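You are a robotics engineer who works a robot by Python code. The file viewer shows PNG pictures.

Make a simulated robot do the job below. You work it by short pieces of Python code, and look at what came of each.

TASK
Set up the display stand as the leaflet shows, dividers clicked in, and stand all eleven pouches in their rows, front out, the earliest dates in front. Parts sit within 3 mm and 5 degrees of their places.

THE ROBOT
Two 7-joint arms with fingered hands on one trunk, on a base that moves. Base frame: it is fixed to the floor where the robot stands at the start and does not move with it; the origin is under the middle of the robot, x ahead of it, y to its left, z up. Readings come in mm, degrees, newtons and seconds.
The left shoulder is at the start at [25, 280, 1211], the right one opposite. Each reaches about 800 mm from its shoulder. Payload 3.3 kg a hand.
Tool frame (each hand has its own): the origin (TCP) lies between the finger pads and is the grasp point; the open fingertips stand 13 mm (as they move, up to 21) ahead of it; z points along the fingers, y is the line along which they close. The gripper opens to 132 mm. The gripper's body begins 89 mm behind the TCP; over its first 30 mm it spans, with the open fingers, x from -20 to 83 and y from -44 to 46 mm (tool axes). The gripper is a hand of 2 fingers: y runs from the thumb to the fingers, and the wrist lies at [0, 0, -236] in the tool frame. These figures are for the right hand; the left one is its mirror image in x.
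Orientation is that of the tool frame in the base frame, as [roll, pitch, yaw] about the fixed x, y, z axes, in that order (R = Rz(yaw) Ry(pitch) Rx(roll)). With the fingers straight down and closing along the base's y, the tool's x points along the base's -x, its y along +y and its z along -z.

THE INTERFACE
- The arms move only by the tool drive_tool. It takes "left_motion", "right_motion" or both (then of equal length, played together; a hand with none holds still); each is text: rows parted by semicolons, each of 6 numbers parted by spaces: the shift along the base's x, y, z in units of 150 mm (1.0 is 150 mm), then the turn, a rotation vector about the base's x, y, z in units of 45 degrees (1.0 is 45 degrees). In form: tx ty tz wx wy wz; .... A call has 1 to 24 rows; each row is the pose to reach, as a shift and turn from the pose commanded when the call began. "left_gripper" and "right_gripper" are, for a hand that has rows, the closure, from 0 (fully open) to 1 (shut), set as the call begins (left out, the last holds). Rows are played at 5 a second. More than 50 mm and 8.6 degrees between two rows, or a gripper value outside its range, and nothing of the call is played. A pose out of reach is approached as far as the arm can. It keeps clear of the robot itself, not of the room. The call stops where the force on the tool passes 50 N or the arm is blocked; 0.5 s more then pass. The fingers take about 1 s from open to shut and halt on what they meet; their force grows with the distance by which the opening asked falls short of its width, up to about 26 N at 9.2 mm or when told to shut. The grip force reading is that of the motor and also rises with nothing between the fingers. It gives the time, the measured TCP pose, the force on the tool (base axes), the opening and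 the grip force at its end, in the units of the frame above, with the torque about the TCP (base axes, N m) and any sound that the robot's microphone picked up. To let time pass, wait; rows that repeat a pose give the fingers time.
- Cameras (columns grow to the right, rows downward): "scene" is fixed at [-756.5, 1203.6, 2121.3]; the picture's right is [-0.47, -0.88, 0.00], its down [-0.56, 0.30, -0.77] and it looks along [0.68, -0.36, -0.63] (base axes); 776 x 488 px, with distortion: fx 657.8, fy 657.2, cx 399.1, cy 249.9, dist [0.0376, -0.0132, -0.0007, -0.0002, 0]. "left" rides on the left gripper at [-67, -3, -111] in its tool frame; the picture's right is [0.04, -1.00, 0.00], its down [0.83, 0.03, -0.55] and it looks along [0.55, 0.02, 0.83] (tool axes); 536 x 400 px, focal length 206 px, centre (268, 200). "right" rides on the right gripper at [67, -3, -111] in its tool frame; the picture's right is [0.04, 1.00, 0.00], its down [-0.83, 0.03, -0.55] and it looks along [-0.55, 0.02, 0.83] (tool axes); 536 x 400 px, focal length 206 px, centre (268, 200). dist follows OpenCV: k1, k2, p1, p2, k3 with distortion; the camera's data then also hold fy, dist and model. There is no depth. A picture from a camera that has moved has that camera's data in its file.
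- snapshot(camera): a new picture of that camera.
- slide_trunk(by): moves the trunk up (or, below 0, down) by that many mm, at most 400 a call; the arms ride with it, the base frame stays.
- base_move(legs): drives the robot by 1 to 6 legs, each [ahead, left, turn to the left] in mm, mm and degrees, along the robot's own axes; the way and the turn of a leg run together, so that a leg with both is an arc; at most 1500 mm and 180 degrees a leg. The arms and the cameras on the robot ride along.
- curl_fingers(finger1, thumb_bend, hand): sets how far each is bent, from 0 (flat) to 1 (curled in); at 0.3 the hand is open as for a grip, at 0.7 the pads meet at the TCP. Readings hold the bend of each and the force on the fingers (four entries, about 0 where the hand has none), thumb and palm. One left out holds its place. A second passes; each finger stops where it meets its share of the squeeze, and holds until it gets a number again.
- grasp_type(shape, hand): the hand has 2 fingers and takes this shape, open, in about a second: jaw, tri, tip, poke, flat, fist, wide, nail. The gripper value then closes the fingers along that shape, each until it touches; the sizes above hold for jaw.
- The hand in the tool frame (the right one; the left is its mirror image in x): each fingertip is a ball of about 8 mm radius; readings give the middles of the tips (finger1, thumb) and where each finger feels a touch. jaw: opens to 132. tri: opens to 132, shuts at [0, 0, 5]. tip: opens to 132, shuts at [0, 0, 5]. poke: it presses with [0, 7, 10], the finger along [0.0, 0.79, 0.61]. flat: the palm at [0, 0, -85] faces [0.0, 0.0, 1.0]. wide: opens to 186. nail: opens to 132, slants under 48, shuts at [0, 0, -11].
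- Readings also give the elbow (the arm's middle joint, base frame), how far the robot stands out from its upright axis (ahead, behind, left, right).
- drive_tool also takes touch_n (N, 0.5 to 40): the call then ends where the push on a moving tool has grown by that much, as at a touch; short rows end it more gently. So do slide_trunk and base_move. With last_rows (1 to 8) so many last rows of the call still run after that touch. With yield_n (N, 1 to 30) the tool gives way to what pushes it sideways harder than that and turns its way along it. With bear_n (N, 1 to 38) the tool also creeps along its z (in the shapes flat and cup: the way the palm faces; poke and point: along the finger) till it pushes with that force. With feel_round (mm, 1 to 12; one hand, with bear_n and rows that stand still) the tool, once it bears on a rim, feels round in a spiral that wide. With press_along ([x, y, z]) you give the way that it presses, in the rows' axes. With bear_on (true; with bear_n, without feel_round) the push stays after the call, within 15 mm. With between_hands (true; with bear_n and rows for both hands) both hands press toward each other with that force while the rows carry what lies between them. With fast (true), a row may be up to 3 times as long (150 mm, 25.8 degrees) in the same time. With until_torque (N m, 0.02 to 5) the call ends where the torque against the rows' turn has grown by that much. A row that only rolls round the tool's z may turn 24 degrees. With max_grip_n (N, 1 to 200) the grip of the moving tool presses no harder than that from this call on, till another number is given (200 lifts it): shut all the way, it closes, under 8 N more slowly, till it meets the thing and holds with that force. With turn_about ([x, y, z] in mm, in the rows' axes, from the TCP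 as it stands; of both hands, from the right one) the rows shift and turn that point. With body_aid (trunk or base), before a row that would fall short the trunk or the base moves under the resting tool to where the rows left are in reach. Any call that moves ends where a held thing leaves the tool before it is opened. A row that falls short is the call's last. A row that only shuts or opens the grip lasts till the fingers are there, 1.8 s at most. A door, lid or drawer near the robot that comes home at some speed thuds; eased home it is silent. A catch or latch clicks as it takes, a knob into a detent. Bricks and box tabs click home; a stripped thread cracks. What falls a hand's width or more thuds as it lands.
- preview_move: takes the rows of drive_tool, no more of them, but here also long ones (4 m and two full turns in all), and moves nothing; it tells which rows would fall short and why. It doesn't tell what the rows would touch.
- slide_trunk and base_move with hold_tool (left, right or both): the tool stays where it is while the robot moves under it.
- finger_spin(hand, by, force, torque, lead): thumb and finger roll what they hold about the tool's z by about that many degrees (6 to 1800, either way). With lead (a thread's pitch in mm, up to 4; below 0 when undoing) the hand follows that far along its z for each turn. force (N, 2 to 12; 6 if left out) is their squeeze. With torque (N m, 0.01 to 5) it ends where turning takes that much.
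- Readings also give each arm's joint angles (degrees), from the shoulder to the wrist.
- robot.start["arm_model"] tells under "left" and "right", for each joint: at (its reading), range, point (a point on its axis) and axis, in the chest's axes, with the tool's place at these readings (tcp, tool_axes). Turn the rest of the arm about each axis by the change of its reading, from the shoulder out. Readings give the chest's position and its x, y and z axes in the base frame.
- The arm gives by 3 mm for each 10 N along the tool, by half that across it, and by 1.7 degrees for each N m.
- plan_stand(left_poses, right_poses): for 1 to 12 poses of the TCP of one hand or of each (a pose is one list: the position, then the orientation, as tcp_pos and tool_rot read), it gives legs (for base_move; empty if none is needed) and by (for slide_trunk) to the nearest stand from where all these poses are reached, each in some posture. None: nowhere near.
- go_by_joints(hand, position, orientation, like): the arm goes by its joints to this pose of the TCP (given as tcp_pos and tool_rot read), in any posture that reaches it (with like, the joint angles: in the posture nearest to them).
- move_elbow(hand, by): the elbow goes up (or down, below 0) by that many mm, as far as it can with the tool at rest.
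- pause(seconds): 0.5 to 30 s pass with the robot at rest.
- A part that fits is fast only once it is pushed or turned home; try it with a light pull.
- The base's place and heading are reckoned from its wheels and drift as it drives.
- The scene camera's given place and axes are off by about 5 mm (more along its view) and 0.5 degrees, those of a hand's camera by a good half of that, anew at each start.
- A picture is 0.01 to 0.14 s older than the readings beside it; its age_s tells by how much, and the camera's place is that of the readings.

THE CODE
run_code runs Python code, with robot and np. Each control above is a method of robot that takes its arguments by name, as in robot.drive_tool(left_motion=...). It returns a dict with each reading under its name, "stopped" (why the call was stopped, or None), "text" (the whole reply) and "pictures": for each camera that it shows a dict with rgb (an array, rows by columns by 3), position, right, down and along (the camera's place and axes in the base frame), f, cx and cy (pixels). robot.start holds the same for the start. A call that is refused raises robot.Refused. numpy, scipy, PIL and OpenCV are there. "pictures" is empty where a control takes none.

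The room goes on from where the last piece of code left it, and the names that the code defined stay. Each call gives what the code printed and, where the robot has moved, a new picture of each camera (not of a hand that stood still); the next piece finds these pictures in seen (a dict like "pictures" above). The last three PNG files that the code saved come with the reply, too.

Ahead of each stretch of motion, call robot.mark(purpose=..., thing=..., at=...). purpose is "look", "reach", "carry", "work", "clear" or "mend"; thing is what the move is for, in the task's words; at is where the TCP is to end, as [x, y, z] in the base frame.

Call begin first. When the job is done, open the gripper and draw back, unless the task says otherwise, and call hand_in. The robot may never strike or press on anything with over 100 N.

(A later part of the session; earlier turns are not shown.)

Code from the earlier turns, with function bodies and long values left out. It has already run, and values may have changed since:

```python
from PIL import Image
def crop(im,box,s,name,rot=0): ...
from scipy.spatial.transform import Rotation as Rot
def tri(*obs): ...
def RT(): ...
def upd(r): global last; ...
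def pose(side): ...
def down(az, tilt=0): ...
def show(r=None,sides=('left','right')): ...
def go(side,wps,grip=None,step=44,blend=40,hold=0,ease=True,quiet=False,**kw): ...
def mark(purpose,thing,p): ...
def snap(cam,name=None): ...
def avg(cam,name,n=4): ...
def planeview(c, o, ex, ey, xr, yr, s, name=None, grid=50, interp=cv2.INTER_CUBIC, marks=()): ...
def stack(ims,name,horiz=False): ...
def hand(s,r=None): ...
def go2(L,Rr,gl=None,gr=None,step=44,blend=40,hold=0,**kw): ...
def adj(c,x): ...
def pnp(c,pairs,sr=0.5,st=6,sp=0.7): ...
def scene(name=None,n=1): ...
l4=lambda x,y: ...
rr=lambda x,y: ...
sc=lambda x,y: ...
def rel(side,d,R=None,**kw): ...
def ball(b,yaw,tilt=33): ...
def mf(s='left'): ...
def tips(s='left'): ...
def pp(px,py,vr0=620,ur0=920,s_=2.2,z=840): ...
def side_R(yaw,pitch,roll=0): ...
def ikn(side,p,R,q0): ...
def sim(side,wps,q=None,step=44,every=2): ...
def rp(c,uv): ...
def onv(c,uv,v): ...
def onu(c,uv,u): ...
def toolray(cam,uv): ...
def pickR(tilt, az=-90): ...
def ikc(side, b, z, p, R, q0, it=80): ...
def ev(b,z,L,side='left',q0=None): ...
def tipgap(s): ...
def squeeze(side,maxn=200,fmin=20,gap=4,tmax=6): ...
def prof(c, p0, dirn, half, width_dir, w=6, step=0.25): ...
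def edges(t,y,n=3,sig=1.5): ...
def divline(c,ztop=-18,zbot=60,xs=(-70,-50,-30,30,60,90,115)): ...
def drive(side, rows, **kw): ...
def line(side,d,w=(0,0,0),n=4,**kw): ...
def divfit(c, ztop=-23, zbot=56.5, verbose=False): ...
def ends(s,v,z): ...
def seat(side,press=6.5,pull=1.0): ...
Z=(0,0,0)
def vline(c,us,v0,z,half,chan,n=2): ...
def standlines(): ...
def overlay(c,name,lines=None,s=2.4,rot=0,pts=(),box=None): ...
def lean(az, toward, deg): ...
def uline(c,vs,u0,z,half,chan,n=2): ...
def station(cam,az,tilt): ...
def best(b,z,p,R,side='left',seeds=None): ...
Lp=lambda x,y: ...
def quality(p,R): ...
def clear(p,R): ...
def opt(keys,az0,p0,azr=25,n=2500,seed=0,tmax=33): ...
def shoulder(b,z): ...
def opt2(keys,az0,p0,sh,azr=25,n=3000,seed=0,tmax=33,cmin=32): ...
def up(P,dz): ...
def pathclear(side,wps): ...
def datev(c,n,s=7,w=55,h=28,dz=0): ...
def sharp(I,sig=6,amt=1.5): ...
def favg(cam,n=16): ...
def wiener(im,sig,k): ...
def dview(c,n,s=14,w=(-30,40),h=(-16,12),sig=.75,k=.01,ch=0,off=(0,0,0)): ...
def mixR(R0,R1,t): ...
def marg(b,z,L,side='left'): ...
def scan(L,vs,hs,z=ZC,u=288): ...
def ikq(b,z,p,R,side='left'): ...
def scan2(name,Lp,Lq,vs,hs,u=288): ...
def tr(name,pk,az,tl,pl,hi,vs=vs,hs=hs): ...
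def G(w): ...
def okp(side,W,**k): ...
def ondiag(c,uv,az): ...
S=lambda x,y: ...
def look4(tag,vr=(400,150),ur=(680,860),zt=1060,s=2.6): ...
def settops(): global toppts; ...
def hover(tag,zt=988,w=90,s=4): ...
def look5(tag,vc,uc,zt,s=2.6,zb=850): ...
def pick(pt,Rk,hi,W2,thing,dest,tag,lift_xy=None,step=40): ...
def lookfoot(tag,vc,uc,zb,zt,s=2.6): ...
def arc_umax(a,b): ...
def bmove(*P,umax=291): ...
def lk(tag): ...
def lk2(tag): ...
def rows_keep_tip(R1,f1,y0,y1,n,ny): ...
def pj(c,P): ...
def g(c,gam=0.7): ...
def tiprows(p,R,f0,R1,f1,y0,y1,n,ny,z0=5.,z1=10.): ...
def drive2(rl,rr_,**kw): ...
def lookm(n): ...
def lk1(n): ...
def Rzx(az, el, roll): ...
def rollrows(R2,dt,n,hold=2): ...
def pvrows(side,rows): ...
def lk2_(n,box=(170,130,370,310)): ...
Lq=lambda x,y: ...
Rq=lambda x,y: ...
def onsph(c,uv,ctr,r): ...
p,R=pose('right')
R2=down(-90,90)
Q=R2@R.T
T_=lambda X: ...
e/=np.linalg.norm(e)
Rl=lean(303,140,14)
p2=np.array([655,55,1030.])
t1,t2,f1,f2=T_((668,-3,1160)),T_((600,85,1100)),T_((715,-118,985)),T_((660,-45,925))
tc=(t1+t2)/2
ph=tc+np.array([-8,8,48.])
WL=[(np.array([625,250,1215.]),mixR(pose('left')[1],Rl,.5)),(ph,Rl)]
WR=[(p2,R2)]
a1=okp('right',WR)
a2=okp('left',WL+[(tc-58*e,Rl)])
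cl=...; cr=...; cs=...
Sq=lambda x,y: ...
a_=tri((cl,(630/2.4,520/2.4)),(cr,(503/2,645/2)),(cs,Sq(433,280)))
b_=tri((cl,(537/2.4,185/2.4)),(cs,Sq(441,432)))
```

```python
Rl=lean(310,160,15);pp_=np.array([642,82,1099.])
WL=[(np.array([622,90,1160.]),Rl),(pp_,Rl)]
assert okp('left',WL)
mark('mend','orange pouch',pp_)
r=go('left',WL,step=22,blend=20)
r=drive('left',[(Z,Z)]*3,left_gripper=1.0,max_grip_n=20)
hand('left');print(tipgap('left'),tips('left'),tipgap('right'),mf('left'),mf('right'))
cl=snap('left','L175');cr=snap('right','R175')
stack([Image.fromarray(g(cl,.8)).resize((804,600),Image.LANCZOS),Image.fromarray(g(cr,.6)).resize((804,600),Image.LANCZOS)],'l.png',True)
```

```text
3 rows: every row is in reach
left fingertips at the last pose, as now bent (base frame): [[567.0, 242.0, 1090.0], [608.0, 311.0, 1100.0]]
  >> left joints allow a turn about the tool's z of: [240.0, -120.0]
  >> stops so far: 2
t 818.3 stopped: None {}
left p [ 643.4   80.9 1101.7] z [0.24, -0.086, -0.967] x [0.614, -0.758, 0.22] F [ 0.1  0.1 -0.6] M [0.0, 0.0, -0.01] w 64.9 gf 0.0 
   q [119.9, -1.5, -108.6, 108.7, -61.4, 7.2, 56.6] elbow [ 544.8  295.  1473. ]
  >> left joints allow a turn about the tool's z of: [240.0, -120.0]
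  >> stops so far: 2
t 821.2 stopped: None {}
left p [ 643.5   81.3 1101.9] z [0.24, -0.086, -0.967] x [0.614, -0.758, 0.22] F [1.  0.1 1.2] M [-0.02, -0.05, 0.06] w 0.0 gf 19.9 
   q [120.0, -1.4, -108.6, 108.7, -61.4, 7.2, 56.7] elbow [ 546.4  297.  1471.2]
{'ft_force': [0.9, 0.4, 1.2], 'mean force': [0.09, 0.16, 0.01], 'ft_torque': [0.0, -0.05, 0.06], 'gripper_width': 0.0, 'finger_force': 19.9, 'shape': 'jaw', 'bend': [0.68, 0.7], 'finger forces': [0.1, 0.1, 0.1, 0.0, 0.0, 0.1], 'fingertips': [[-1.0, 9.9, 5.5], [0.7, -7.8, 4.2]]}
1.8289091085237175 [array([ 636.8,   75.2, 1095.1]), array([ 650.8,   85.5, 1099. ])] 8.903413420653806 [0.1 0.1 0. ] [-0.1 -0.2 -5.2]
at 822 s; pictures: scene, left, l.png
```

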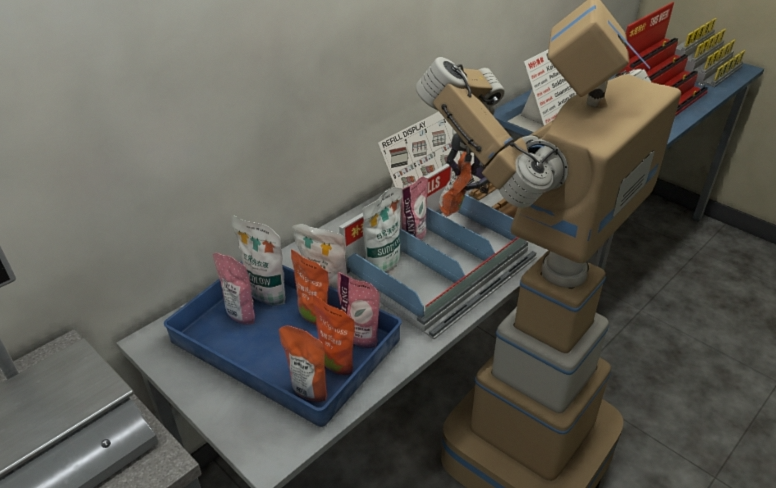

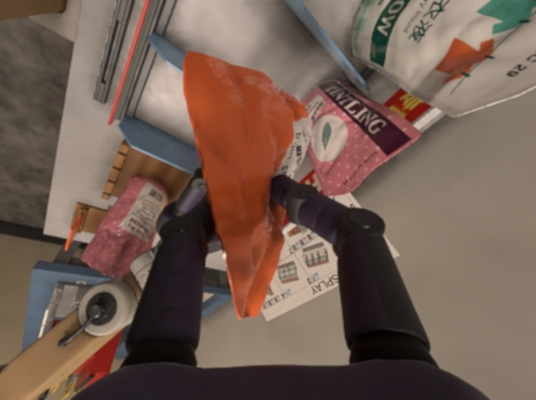

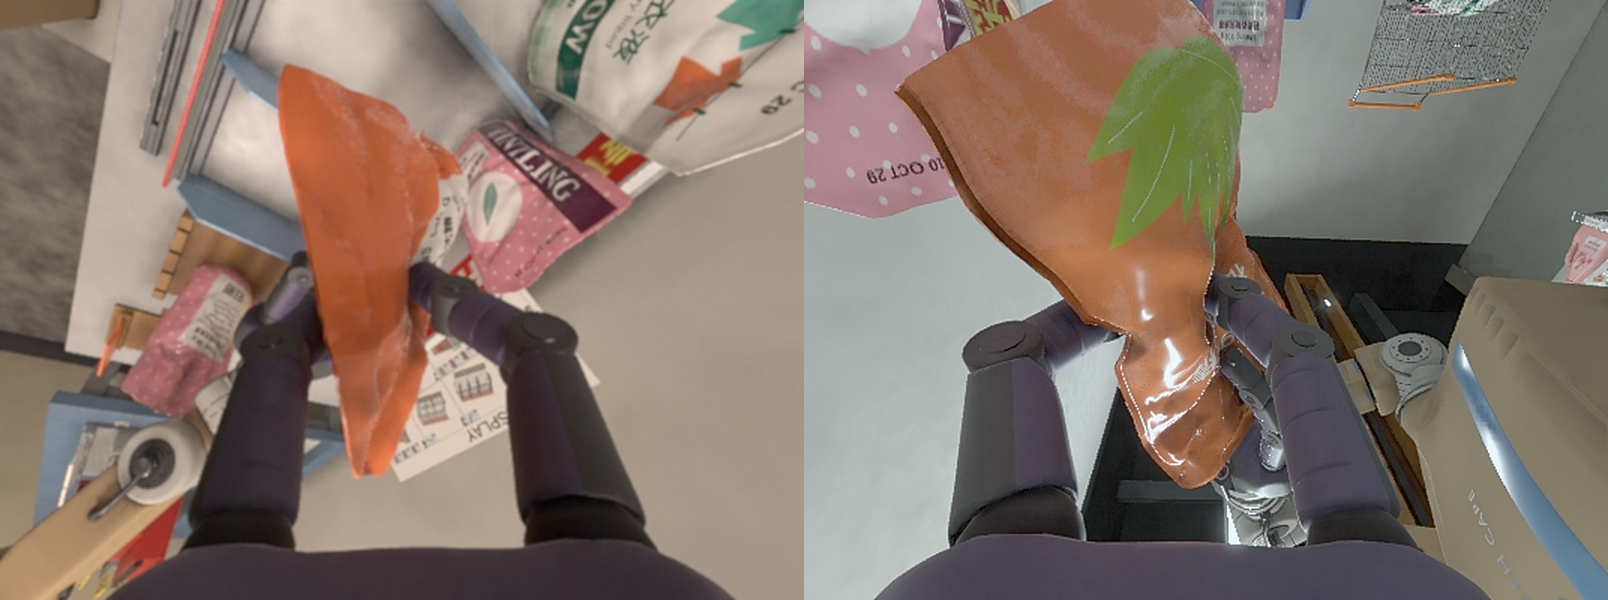

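```python
pl,Rl=pose('left');pr,Rr=pose('right')
WR=[(np.array([658,5,1040.]),down(-90,76)),(np.array([650,-60,1085.]),down(-90,58)),(np.array([590,-230,1160.]),down(-90,30))]
assert okp('right',WR)
mark('mend','orange pouch',WR[-1][0])
w=Rot.from_matrix(down(303,6)@Rl.T).as_rotvec(degrees=True)
fr=[.25,.55,.85,1,1]
r=drive2([(np.array([20,-6,4.])*k,w*k) for k in fr],[(np.array([12*k,-16*k*k,0]),Z) for k in fr],right_gripper=G(90))
print(mf('left'),mf('right'),tipgap('left'))
if np.linalg.norm(mf('right'))<2.5 and not r['stopped']:
    r=go('right',WR[:1],step=30,ease=False)
    print(mf('left'),mf('right'))
    if np.linalg.norm(mf('right'))<2.5: r=go('right',WR[1:])
print(mf('left'),tipgap('left'),tips('left'))
cl=snap('left','L176');cs=scene('S176');crop(cs['rgb'],(380,90,540,250),5,'s.png')
```

```text
11 rows: every row is in reach
right fingertips at the last pose, as now bent (base frame): [[634.0, -34.0, 1156.0], [658.0, -27.0, 1157.0]]
  >> left hand out of reach, approached as far as the arm can: row 4 (row 4: the arm would meet the robot's body; short by 3.0 mm and 3.0 degrees)
  >> left joints allow a turn about the tool's z of: [10.0, -150.0]
  >> right joints allow a turn about the tool's z of: [260.0, -160.0]
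  >> stops so far: 2
t 825.1 stopped: None {}
left p [ 660.2   77.  1102.4] z [-0.004, 0.056, -0.998] x [0.559, -0.828, -0.049] F [ 0.3  0.3 -4.4] M [0.01, -0.03, -0.01] w 0.0 gf 19.9 
   q [119.6, -13.9, -116.3, 78.7, -65.8, 34.4, 32.2] elbow [ 545.3  236.3 1459. ]
right p [ 666.    39.4 1030.7] z [0.002, 1.0, 0.012] x [-0.002, 0.012, -1.0] F [-1.  -0.4  0.3] M [-0.0, -0.01, -0.03] w 91.0 gf 0.0 
   q [48.2, 36.7, -91.4, 84.0, 5.7, 40.1, -39.2] elbow [ 523.7 -386.4 1167.8]
[ 0.3  0.3 -4.4] [-1.  -0.4  0.3] 0.302453803032229
  >> right joints allow a turn about the tool's z of: [230.0, -150.0]
  >> stops so far: 2
t 826.8 stopped: None {}
right p [ 658.9    3.3 1039.2] z [-0.005, 0.97, -0.242] x [0.002, -0.242, -0.97] F [-0.4  0.2 -0.4] M [0.02, 0.02, 0.0] w 91.1 gf 0.0 
   q [60.8, 47.3, -97.3, 99.8, -5.1, 26.4, -36.8] elbow [ 531.8 -426.4 1224.1]
[ 0.5 -0.4 -4.8] [-0.4  0.2 -0.4]
  >> right joints allow a turn about the tool's z of: [190.0, -150.0]
  >> stops so far: 2
t 829.3 stopped: None {}
right p [ 590.6 -228.8 1162. ] z [0.003, 0.494, -0.869] x [-0.002, -0.869, -0.494] F [ 0.  -0.2  0.5] M [0.01, 0.02, 0.0] w 91.1 gf 0.0 
   q [109.8, 76.6, -85.4, 131.7, -75.7, 32.2, -20.0] elbow [ 438.3 -517.4 1368.9]
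[ 0.5 -0.4 -4.7] -1.8957453227758236 [array([ 656.5,   72.9, 1100.1]), array([ 667.6,   80.7, 1096.1])]
at 830 s; pictures: scene, right, left, s.png
```

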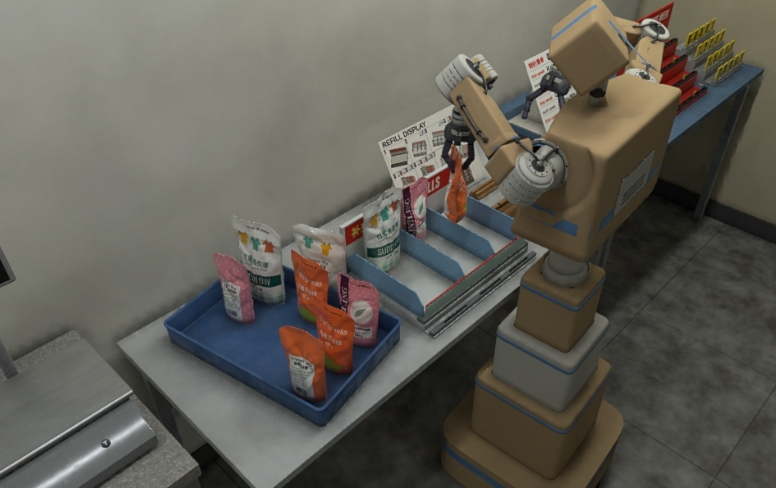

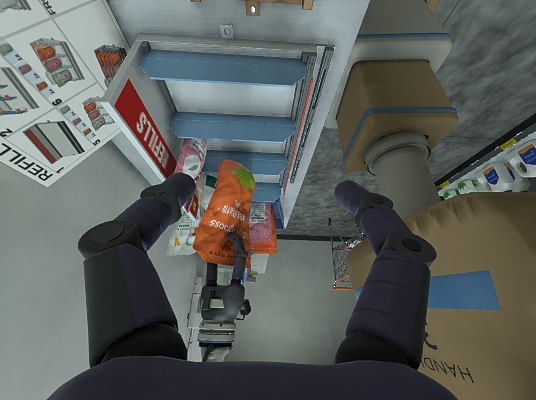

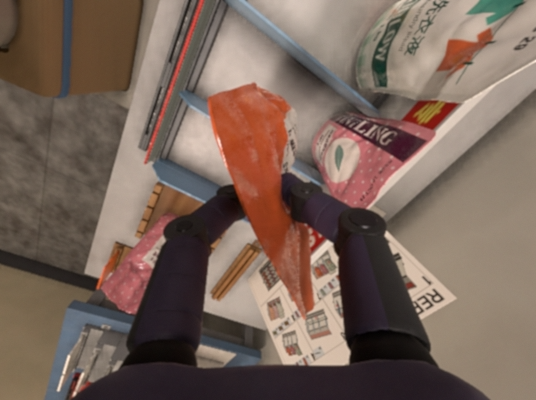

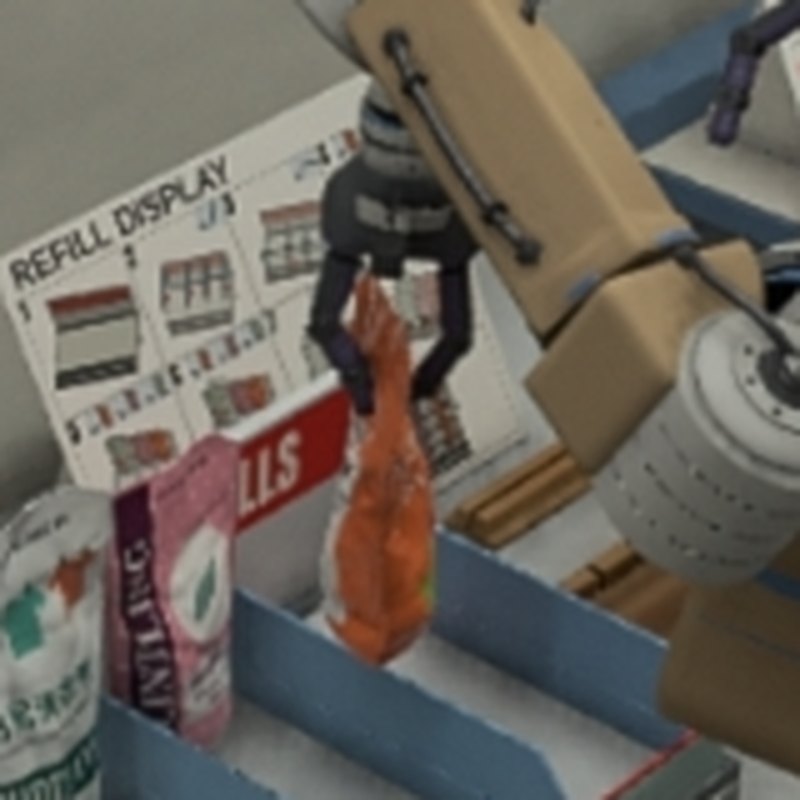

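```python
mark('mend','orange pouch',(640,-36,1070))
r=drive('left',[((0,6,-10),(0,0,-3)),((0,14,-26),(0,0,-7))],max_grip_n=16)
ok=bmove(288,95,-30)
show(sides=('left',));print(mf('left'),tipgap('left'),tips('left'))
cl=snap('left','L177');cs=scene('S177');cr=snap('right','R177');crop(cs['rgb'],(400,110,540,260),6,'s.png')
p,R=pose('left')
planeview(dict(cl,rgb=g(cl,.8)),(0,0,p[2]-150),(0,-1,0),(-1,0,0),(-70,160),(-750,-530),3.5,name='l.png',grid=20)
```

```text
>> left joints allow a turn about the tool's z of: [50.0, -150.0]
  >> stops so far: 2
t 830.7 stopped: None {}
left p [ 659.4   88.  1076.5] z [-0.006, 0.062, -0.998] x [0.458, -0.887, -0.058] F [ 0.6  0.  -5.1] M [-0.01, 0.06, 0.03] w 0.0 gf 16.2 
   q [117.0, -12.1, -118.6, 82.2, -62.9, 30.5, 27.3] elbow [ 550.2  241.7 1449.1]
base None [287.7  99.6 -30. ] chest z 1336.1
t 832.9 stopped: None {}
left p [ 630.4  -64.5 1076.9] z [0.031, 0.054, -0.998] x [-0.115, -0.992, -0.058] F [-0.3 -0.3 -4.5] M [-0.01, 0.01, 0.01] w 0.0 gf 15.4 
   q [117.0, -12.1, -118.6, 82.0, -62.9, 30.6, 27.2] elbow [ 624.2  123.8 1452. ]
[-0.3 -0.3 -4.5] -0.7602493458718307 [array([ 626.2,  -63.9, 1074.5]), array([ 640.9,  -65.8, 1070.8])]
at 833 s; pictures: scene, right, left, s.png, l.png
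```

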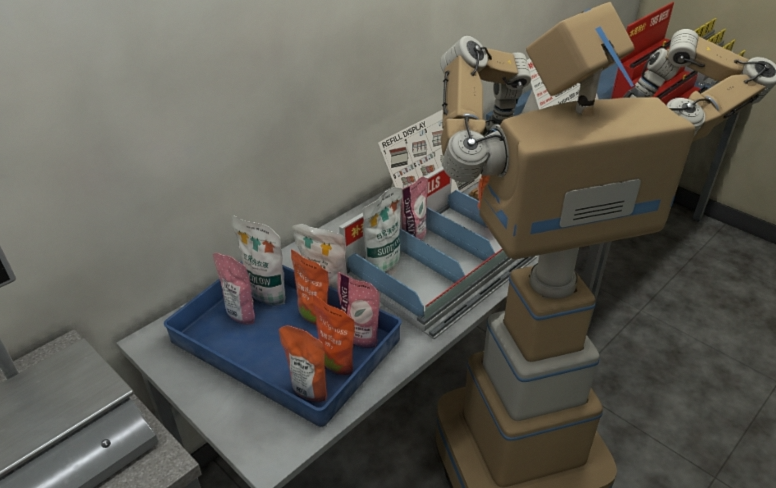

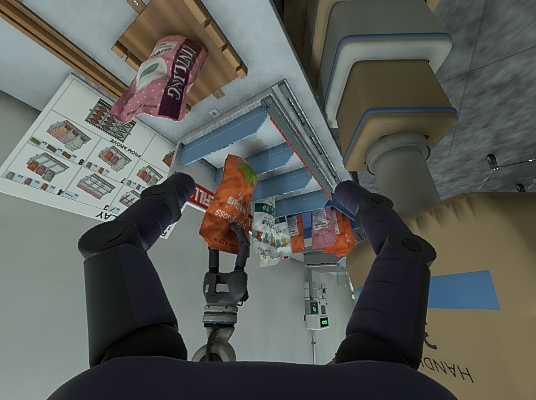

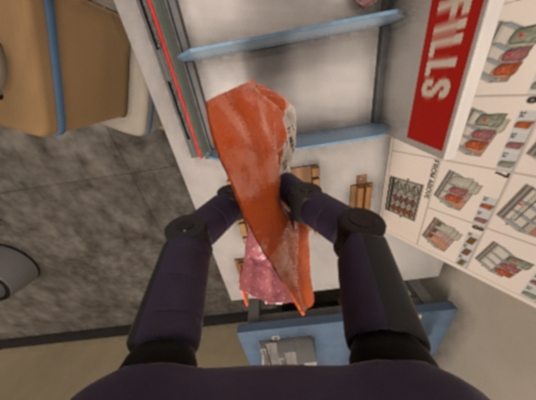

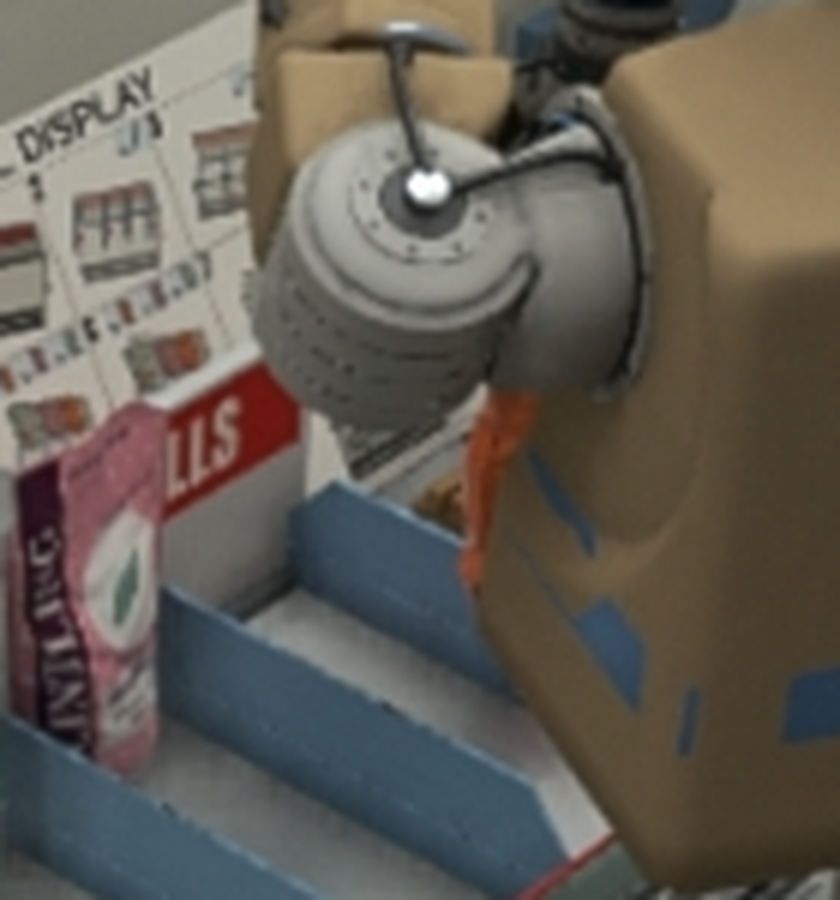

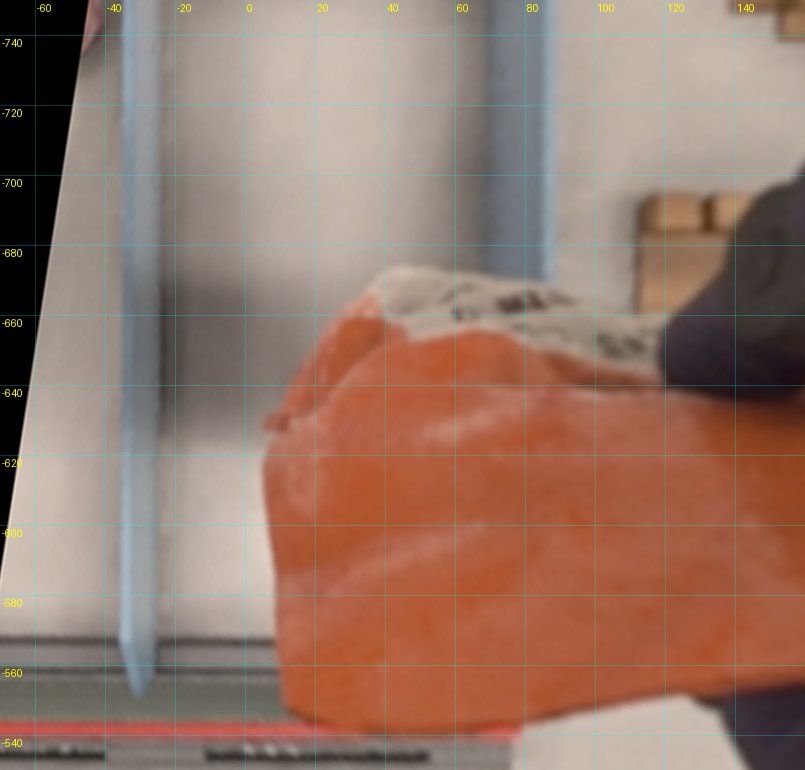

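```python
Rp=down(260,4)
W=[(np.array([778,-35,1062.]),Rp)]
assert okp('left',W+[(np.array([778,-35,950.]),Rp)])
mark('carry','orange pouch',(778,-35,960))
r=go('left',W,step=36,hold=1)
print(mf('left'),tipgap('left'),tips('left'))
cl=snap('left','L178');cr=snap('right','R178')
p,R=pose('left')
a_=planeview(dict(cl,rgb=g(cl,.8)),(0,0,p[2]-160),(0,-1,0),(-1,0,0),(-70,160),(-860,-680),3.5,grid=20)
b_=planeview(dict(cr,rgb=g(cr,.6)),(0,0,p[2]-160),(0,-1,0),(-1,0,0),(-70,160),(-860,-680),3.5,grid=20)
stack([a_,b_],'l.png',True)
```

```text
7 rows: every row is in reach
left fingertips at the last pose, as now bent (base frame): [[745.0, 206.0, 948.0], [759.0, 209.0, 944.0]]
  >> left joints allow a turn about the tool's z of: [170.0, -200.0]
  >> stops so far: 2
t 838.2 stopped: None {}
left p [ 776.1  -35.9 1061.5] z [0.011, 0.064, -0.998] x [-0.173, -0.983, -0.065] F [ 0.8  0.6 -5.7] M [0.02, 0.0, 0.01] w 0.0 gf 16.1 
   q [107.4, -9.5, -133.0, 50.3, -67.5, 40.9, -9.7] elbow [ 651.5  130.  1399.8]
[ 0.8  0.6 -5.7] -0.7602493458718307 [array([ 771.9,  -35.1, 1059.2]), array([ 786.3,  -37.8, 1055.2])]
at 838 s; pictures: scene, left, l.png
```

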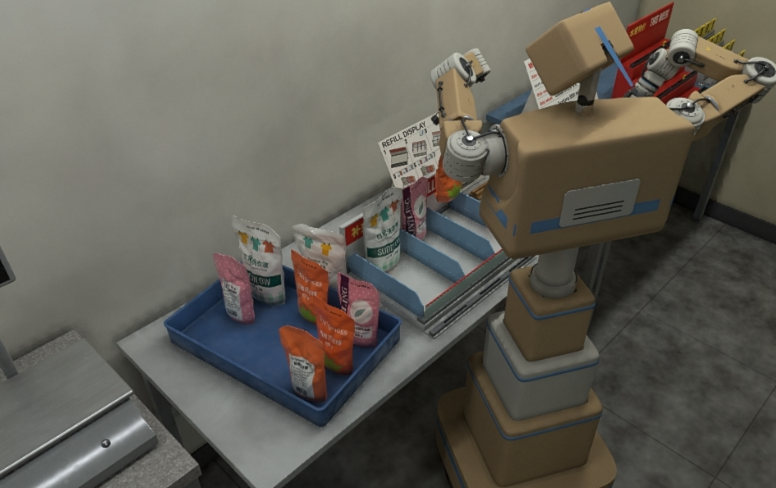

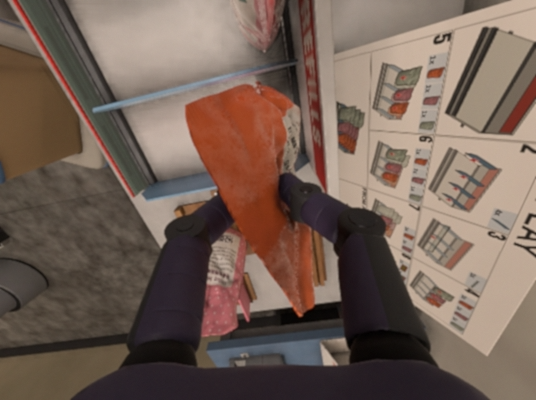

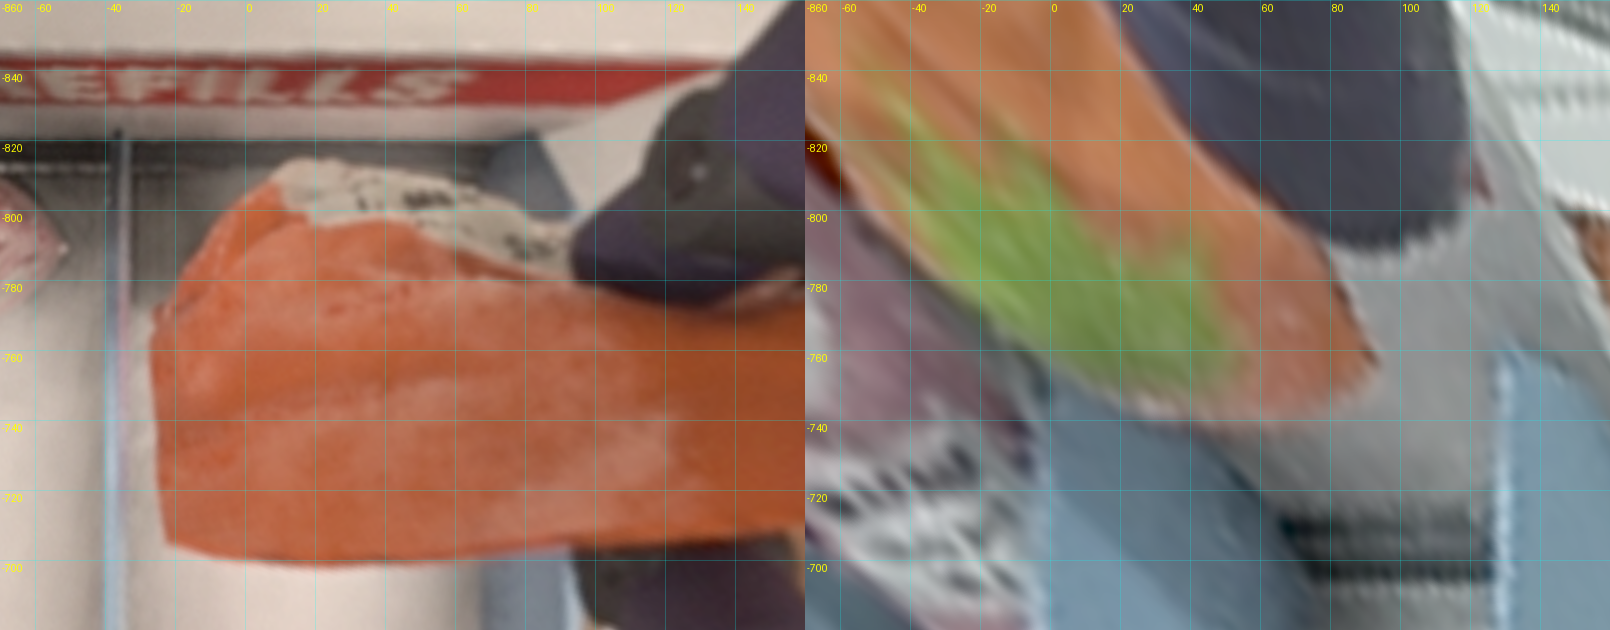

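```python
p,R=pose('left')
mark('carry','orange pouch',(781,-36,958))
rows=[(np.array([3,0,0.])*min(1,k/30)+np.array([0,0,-k]),Z) for k in np.arange(5,116,5)]
r=drive('left',rows,touch_n=2.5)
r=upd(robot.pause(seconds=0.5));print(mf('left'),tipgap('left'),tips('left'))
cl=snap('left','L179');cs=scene('S179');cr=snap('right','R179');crop(cs['rgb'],(390,130,500,250),7,'s.png')
Image.fromarray(g(cr,.6)).crop((140,100,300,280)).resize((800,900),Image.LANCZOS).save('r.png')
```

```text
>> left joints allow a turn about the tool's z of: [170.0, -40.0]
  >> stops so far: 2
  >> stopped in row 23 (left hand): the force on the tool changed by as much as was asked; the commanded pose now lies on the row's line, as far along as the tool got
t 843.7 stopped: stopped in row 23 (left hand): the force on the tool changed by as much as was asked; the commanded pose now lies on the row's line, as far along as the tool got {}
left p [781.2 -34.7 959.4] z [0.011, 0.064, -0.998] x [-0.172, -0.983, -0.065] F [ 0.9  0.4 -3.1] M [-0.0, 0.06, 0.03] w 0.0 gf 16.5 
   q [91.9, -12.7, -137.7, 37.9, -61.5, 36.4, -11.4] elbow [ 649.1  116.7 1325.4]
[ 0.1  0.1 -3.1] -0.7602493458718307 [array([776.9, -34.2, 957.1]), array([791.3, -36.9, 953.1])]
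at 845 s; pictures: scene, left, s.png, r.png
```

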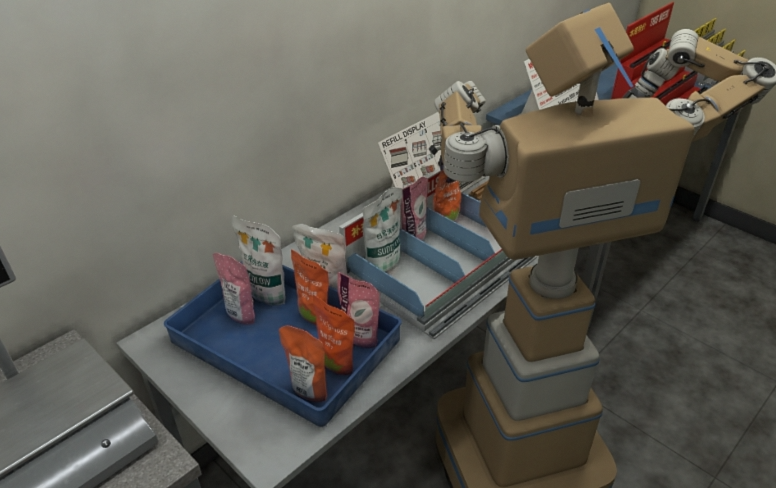

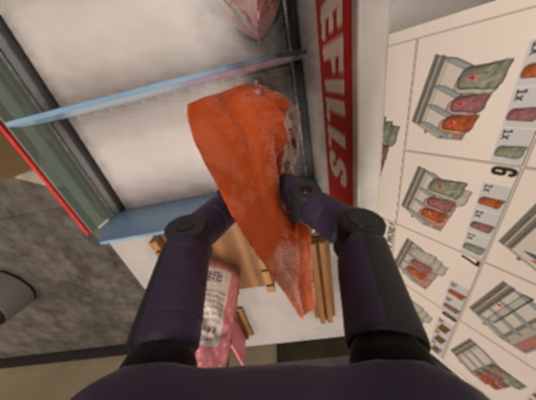

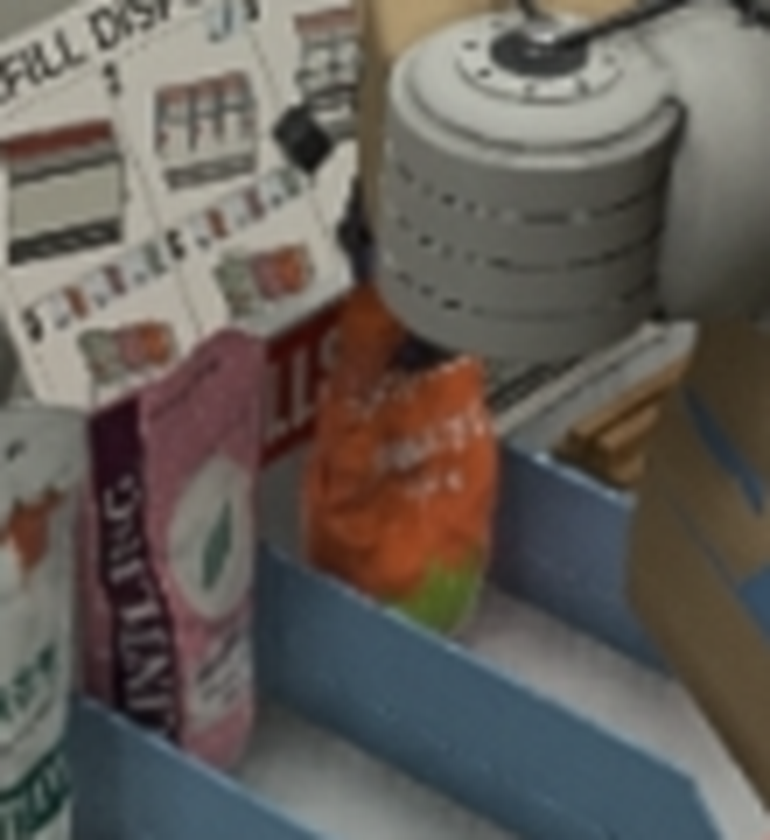

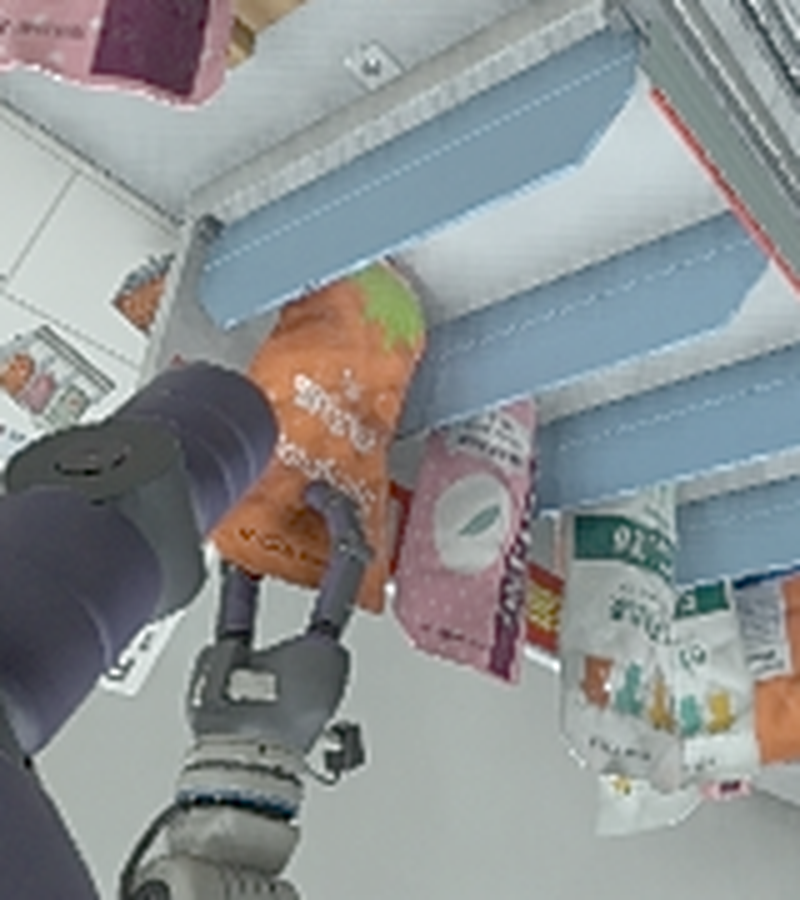

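```python
r=drive('left',[((1,0,-2),Z),((3,0,-5),Z),((3,0,-5),Z),((3,0,-5),Z)]);print(mf('left'))
mark('clear','orange pouch',pose('left')[0]+np.array([-4,0,8.]))
r=drive('left',[((-1,0,1),Z),((-3,0,5),Z),((-4,0,8),Z),((-4,0,8),Z),((-4,0,8),Z)],left_gripper=G(46))
print(mf('left'),tips('left'))
r=upd(robot.pause(seconds=0.7));print(mf('left'))
cl=snap('left','L180');cs=scene('S180');cr=snap('right','R180');crop(cs['rgb'],(390,130,500,250),7,'s.png')
Image.fromarray(g(cr,.6)).crop((140,100,300,280)).resize((800,900),Image.LANCZOS).save('r.png')
Image.fromarray(g(cl,.8)).crop((120,40,420,340)).resize((900,900),Image.LANCZOS).save('l.png')
```

```text
>> left joints allow a turn about the tool's z of: [170.0, -30.0]
  >> stops so far: 2
t 847.9 stopped: None {}
left p [781.2 -35.8 954. ] z [0.01, 0.069, -0.998] x [-0.172, -0.983, -0.07] F [ 0.9  1.  -0.1] M [0.04, -0.01, 0.01] w 0.0 gf 15.9 
   q [90.9, -13.5, -139.4, 35.9, -60.6, 37.8, -11.6] elbow [ 644.4  115.2 1318.3]
[ 0.2  0.6 -0.8]
  >> left joints allow a turn about the tool's z of: [170.0, -50.0]
  >> stops so far: 2
t 849.1 stopped: None {}
left p [778.7 -35.5 960.2] z [0.011, 0.065, -0.998] x [-0.172, -0.983, -0.066] F [-0.7 -0.2 -0.6] M [-0.01, -0.02, 0.03] w 45.9 gf 0.1 
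   q [92.5, -12.2, -136.4, 39.3, -62.0, 35.3, -11.3] elbow [ 650.8  116.7 1325.6]
[ 0.1 -0.4 -0. ] [array([748.4, -30.3, 955.7]), array([810.6, -41.4, 955.3])]
[ 0.  -0.1  0. ]
at 850 s; pictures: scene, left, s.png, r.png, l.png
```

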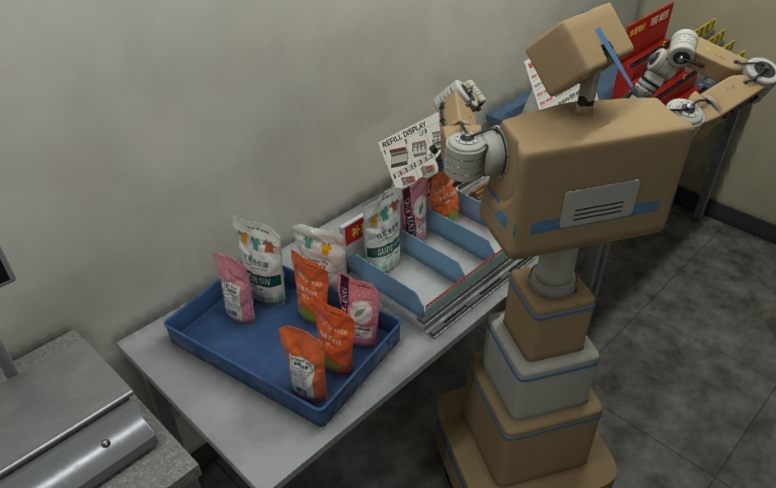

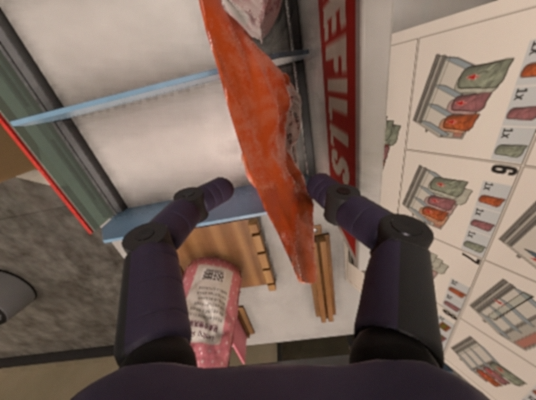

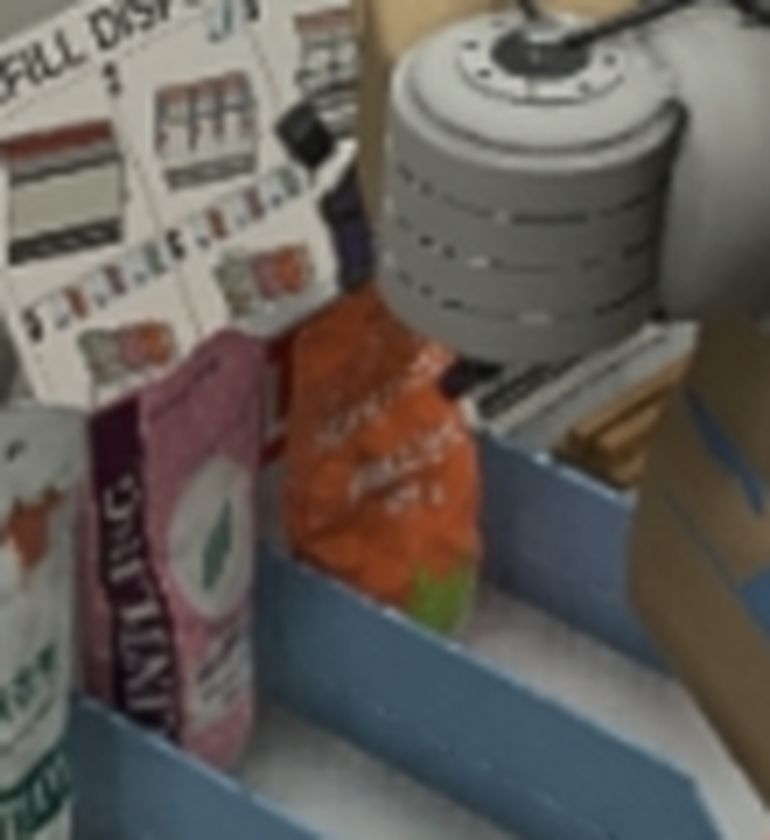

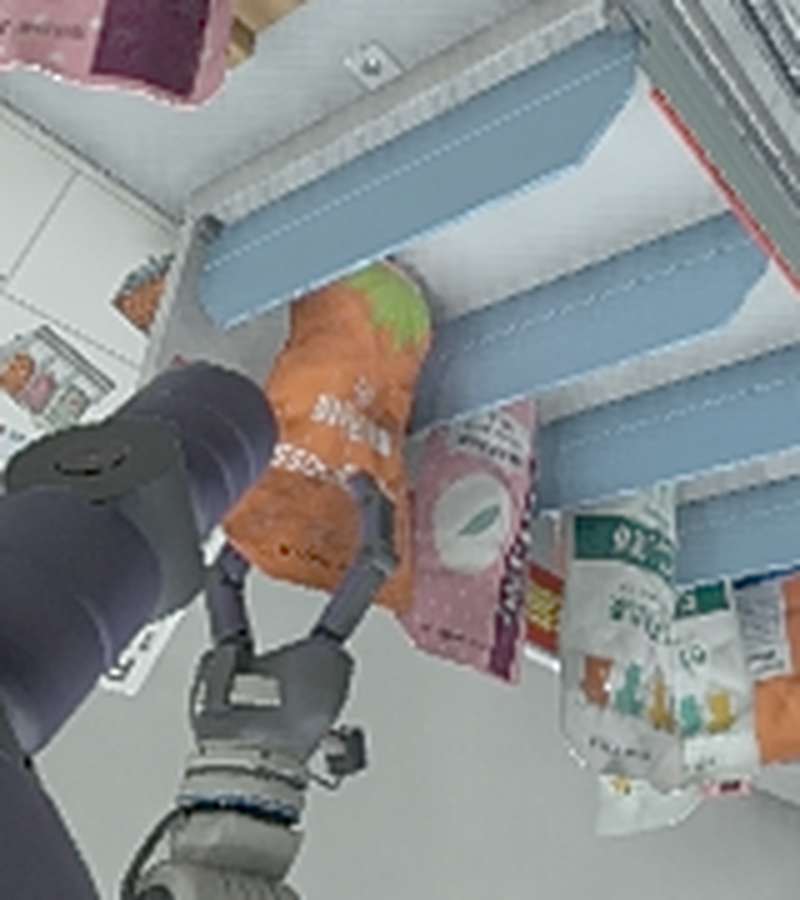

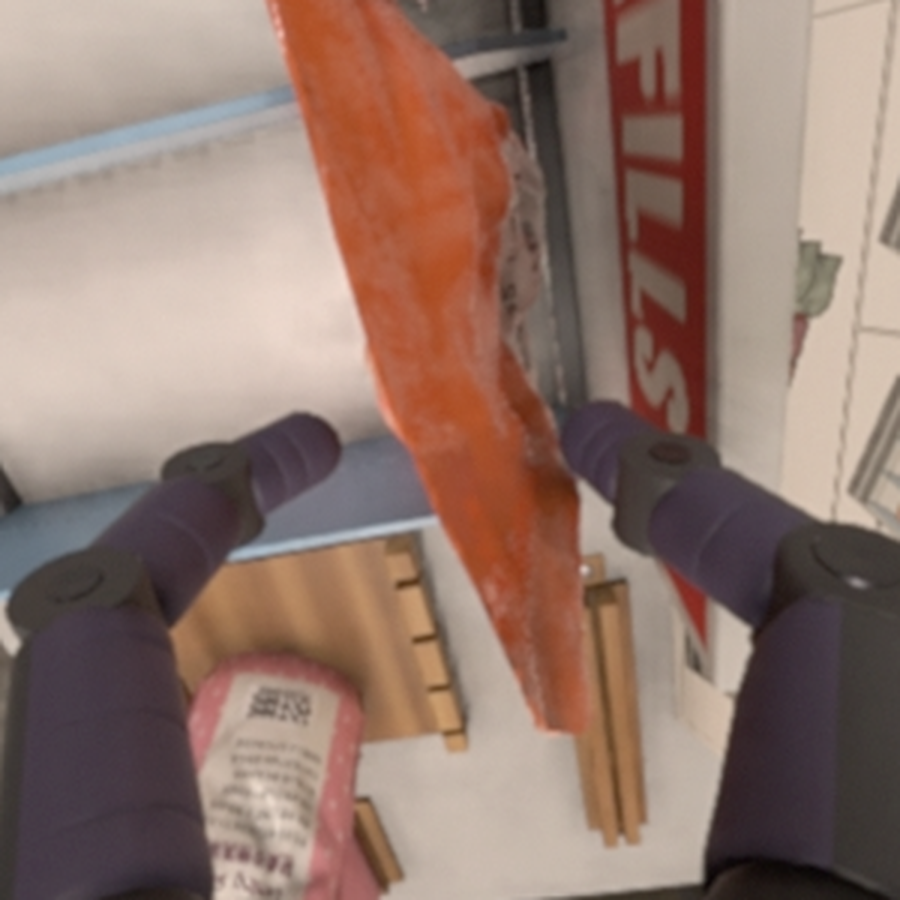

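```python
p,R=pose('left')
mark('clear','orange pouch',p+np.array([-25,0,125.]))
r=go('left',[(p+np.array([0,0,70.]),R),(p+np.array([-25,5,125.]),down(266,4))],step=25,blend=20,hold=1)
cl=avg('left','L181',2);cs=scene('S181',3);cr=avg('right','R181',2)
a_=planeview(dict(cr,rgb=g(cr,.6)),(782,0,0),(0,-1,0),(0,0,-1),(-200,140),(-1060,-780),3,grid=20)
b_=planeview(dict(cs,rgb=g(cs,.8)),(782,0,0),(0,-1,0),(0,0,-1),(-200,140),(-1060,-780),3,grid=20)
a_.save('r.png');b_.save('s.png')
planeview(dict(cl,rgb=g(cl,.8)),(0,0,1008),(0,-1,0),(-1,0,0),(-130,130),(-860,-700),4,name='l.png',grid=20)
```

```text
>> left joints allow a turn about the tool's z of: [190.0, -180.0]
  >> stops so far: 2
t 852.4 stopped: None {}
left p [ 752.2  -29.3 1087.7] z [0.006, 0.077, -0.997] x [-0.075, -0.994, -0.077] F [ 0.3 -1.  -0.3] M [-0.05, -0.05, -0.01] w 45.3 gf 0.1 
   q [111.2, -6.2, -124.9, 58.7, -73.2, 36.6, -1.9] elbow [ 656.5  143.3 1423.7]
at 852 s; pictures: scene, left, r.png, s.png, l.png
```

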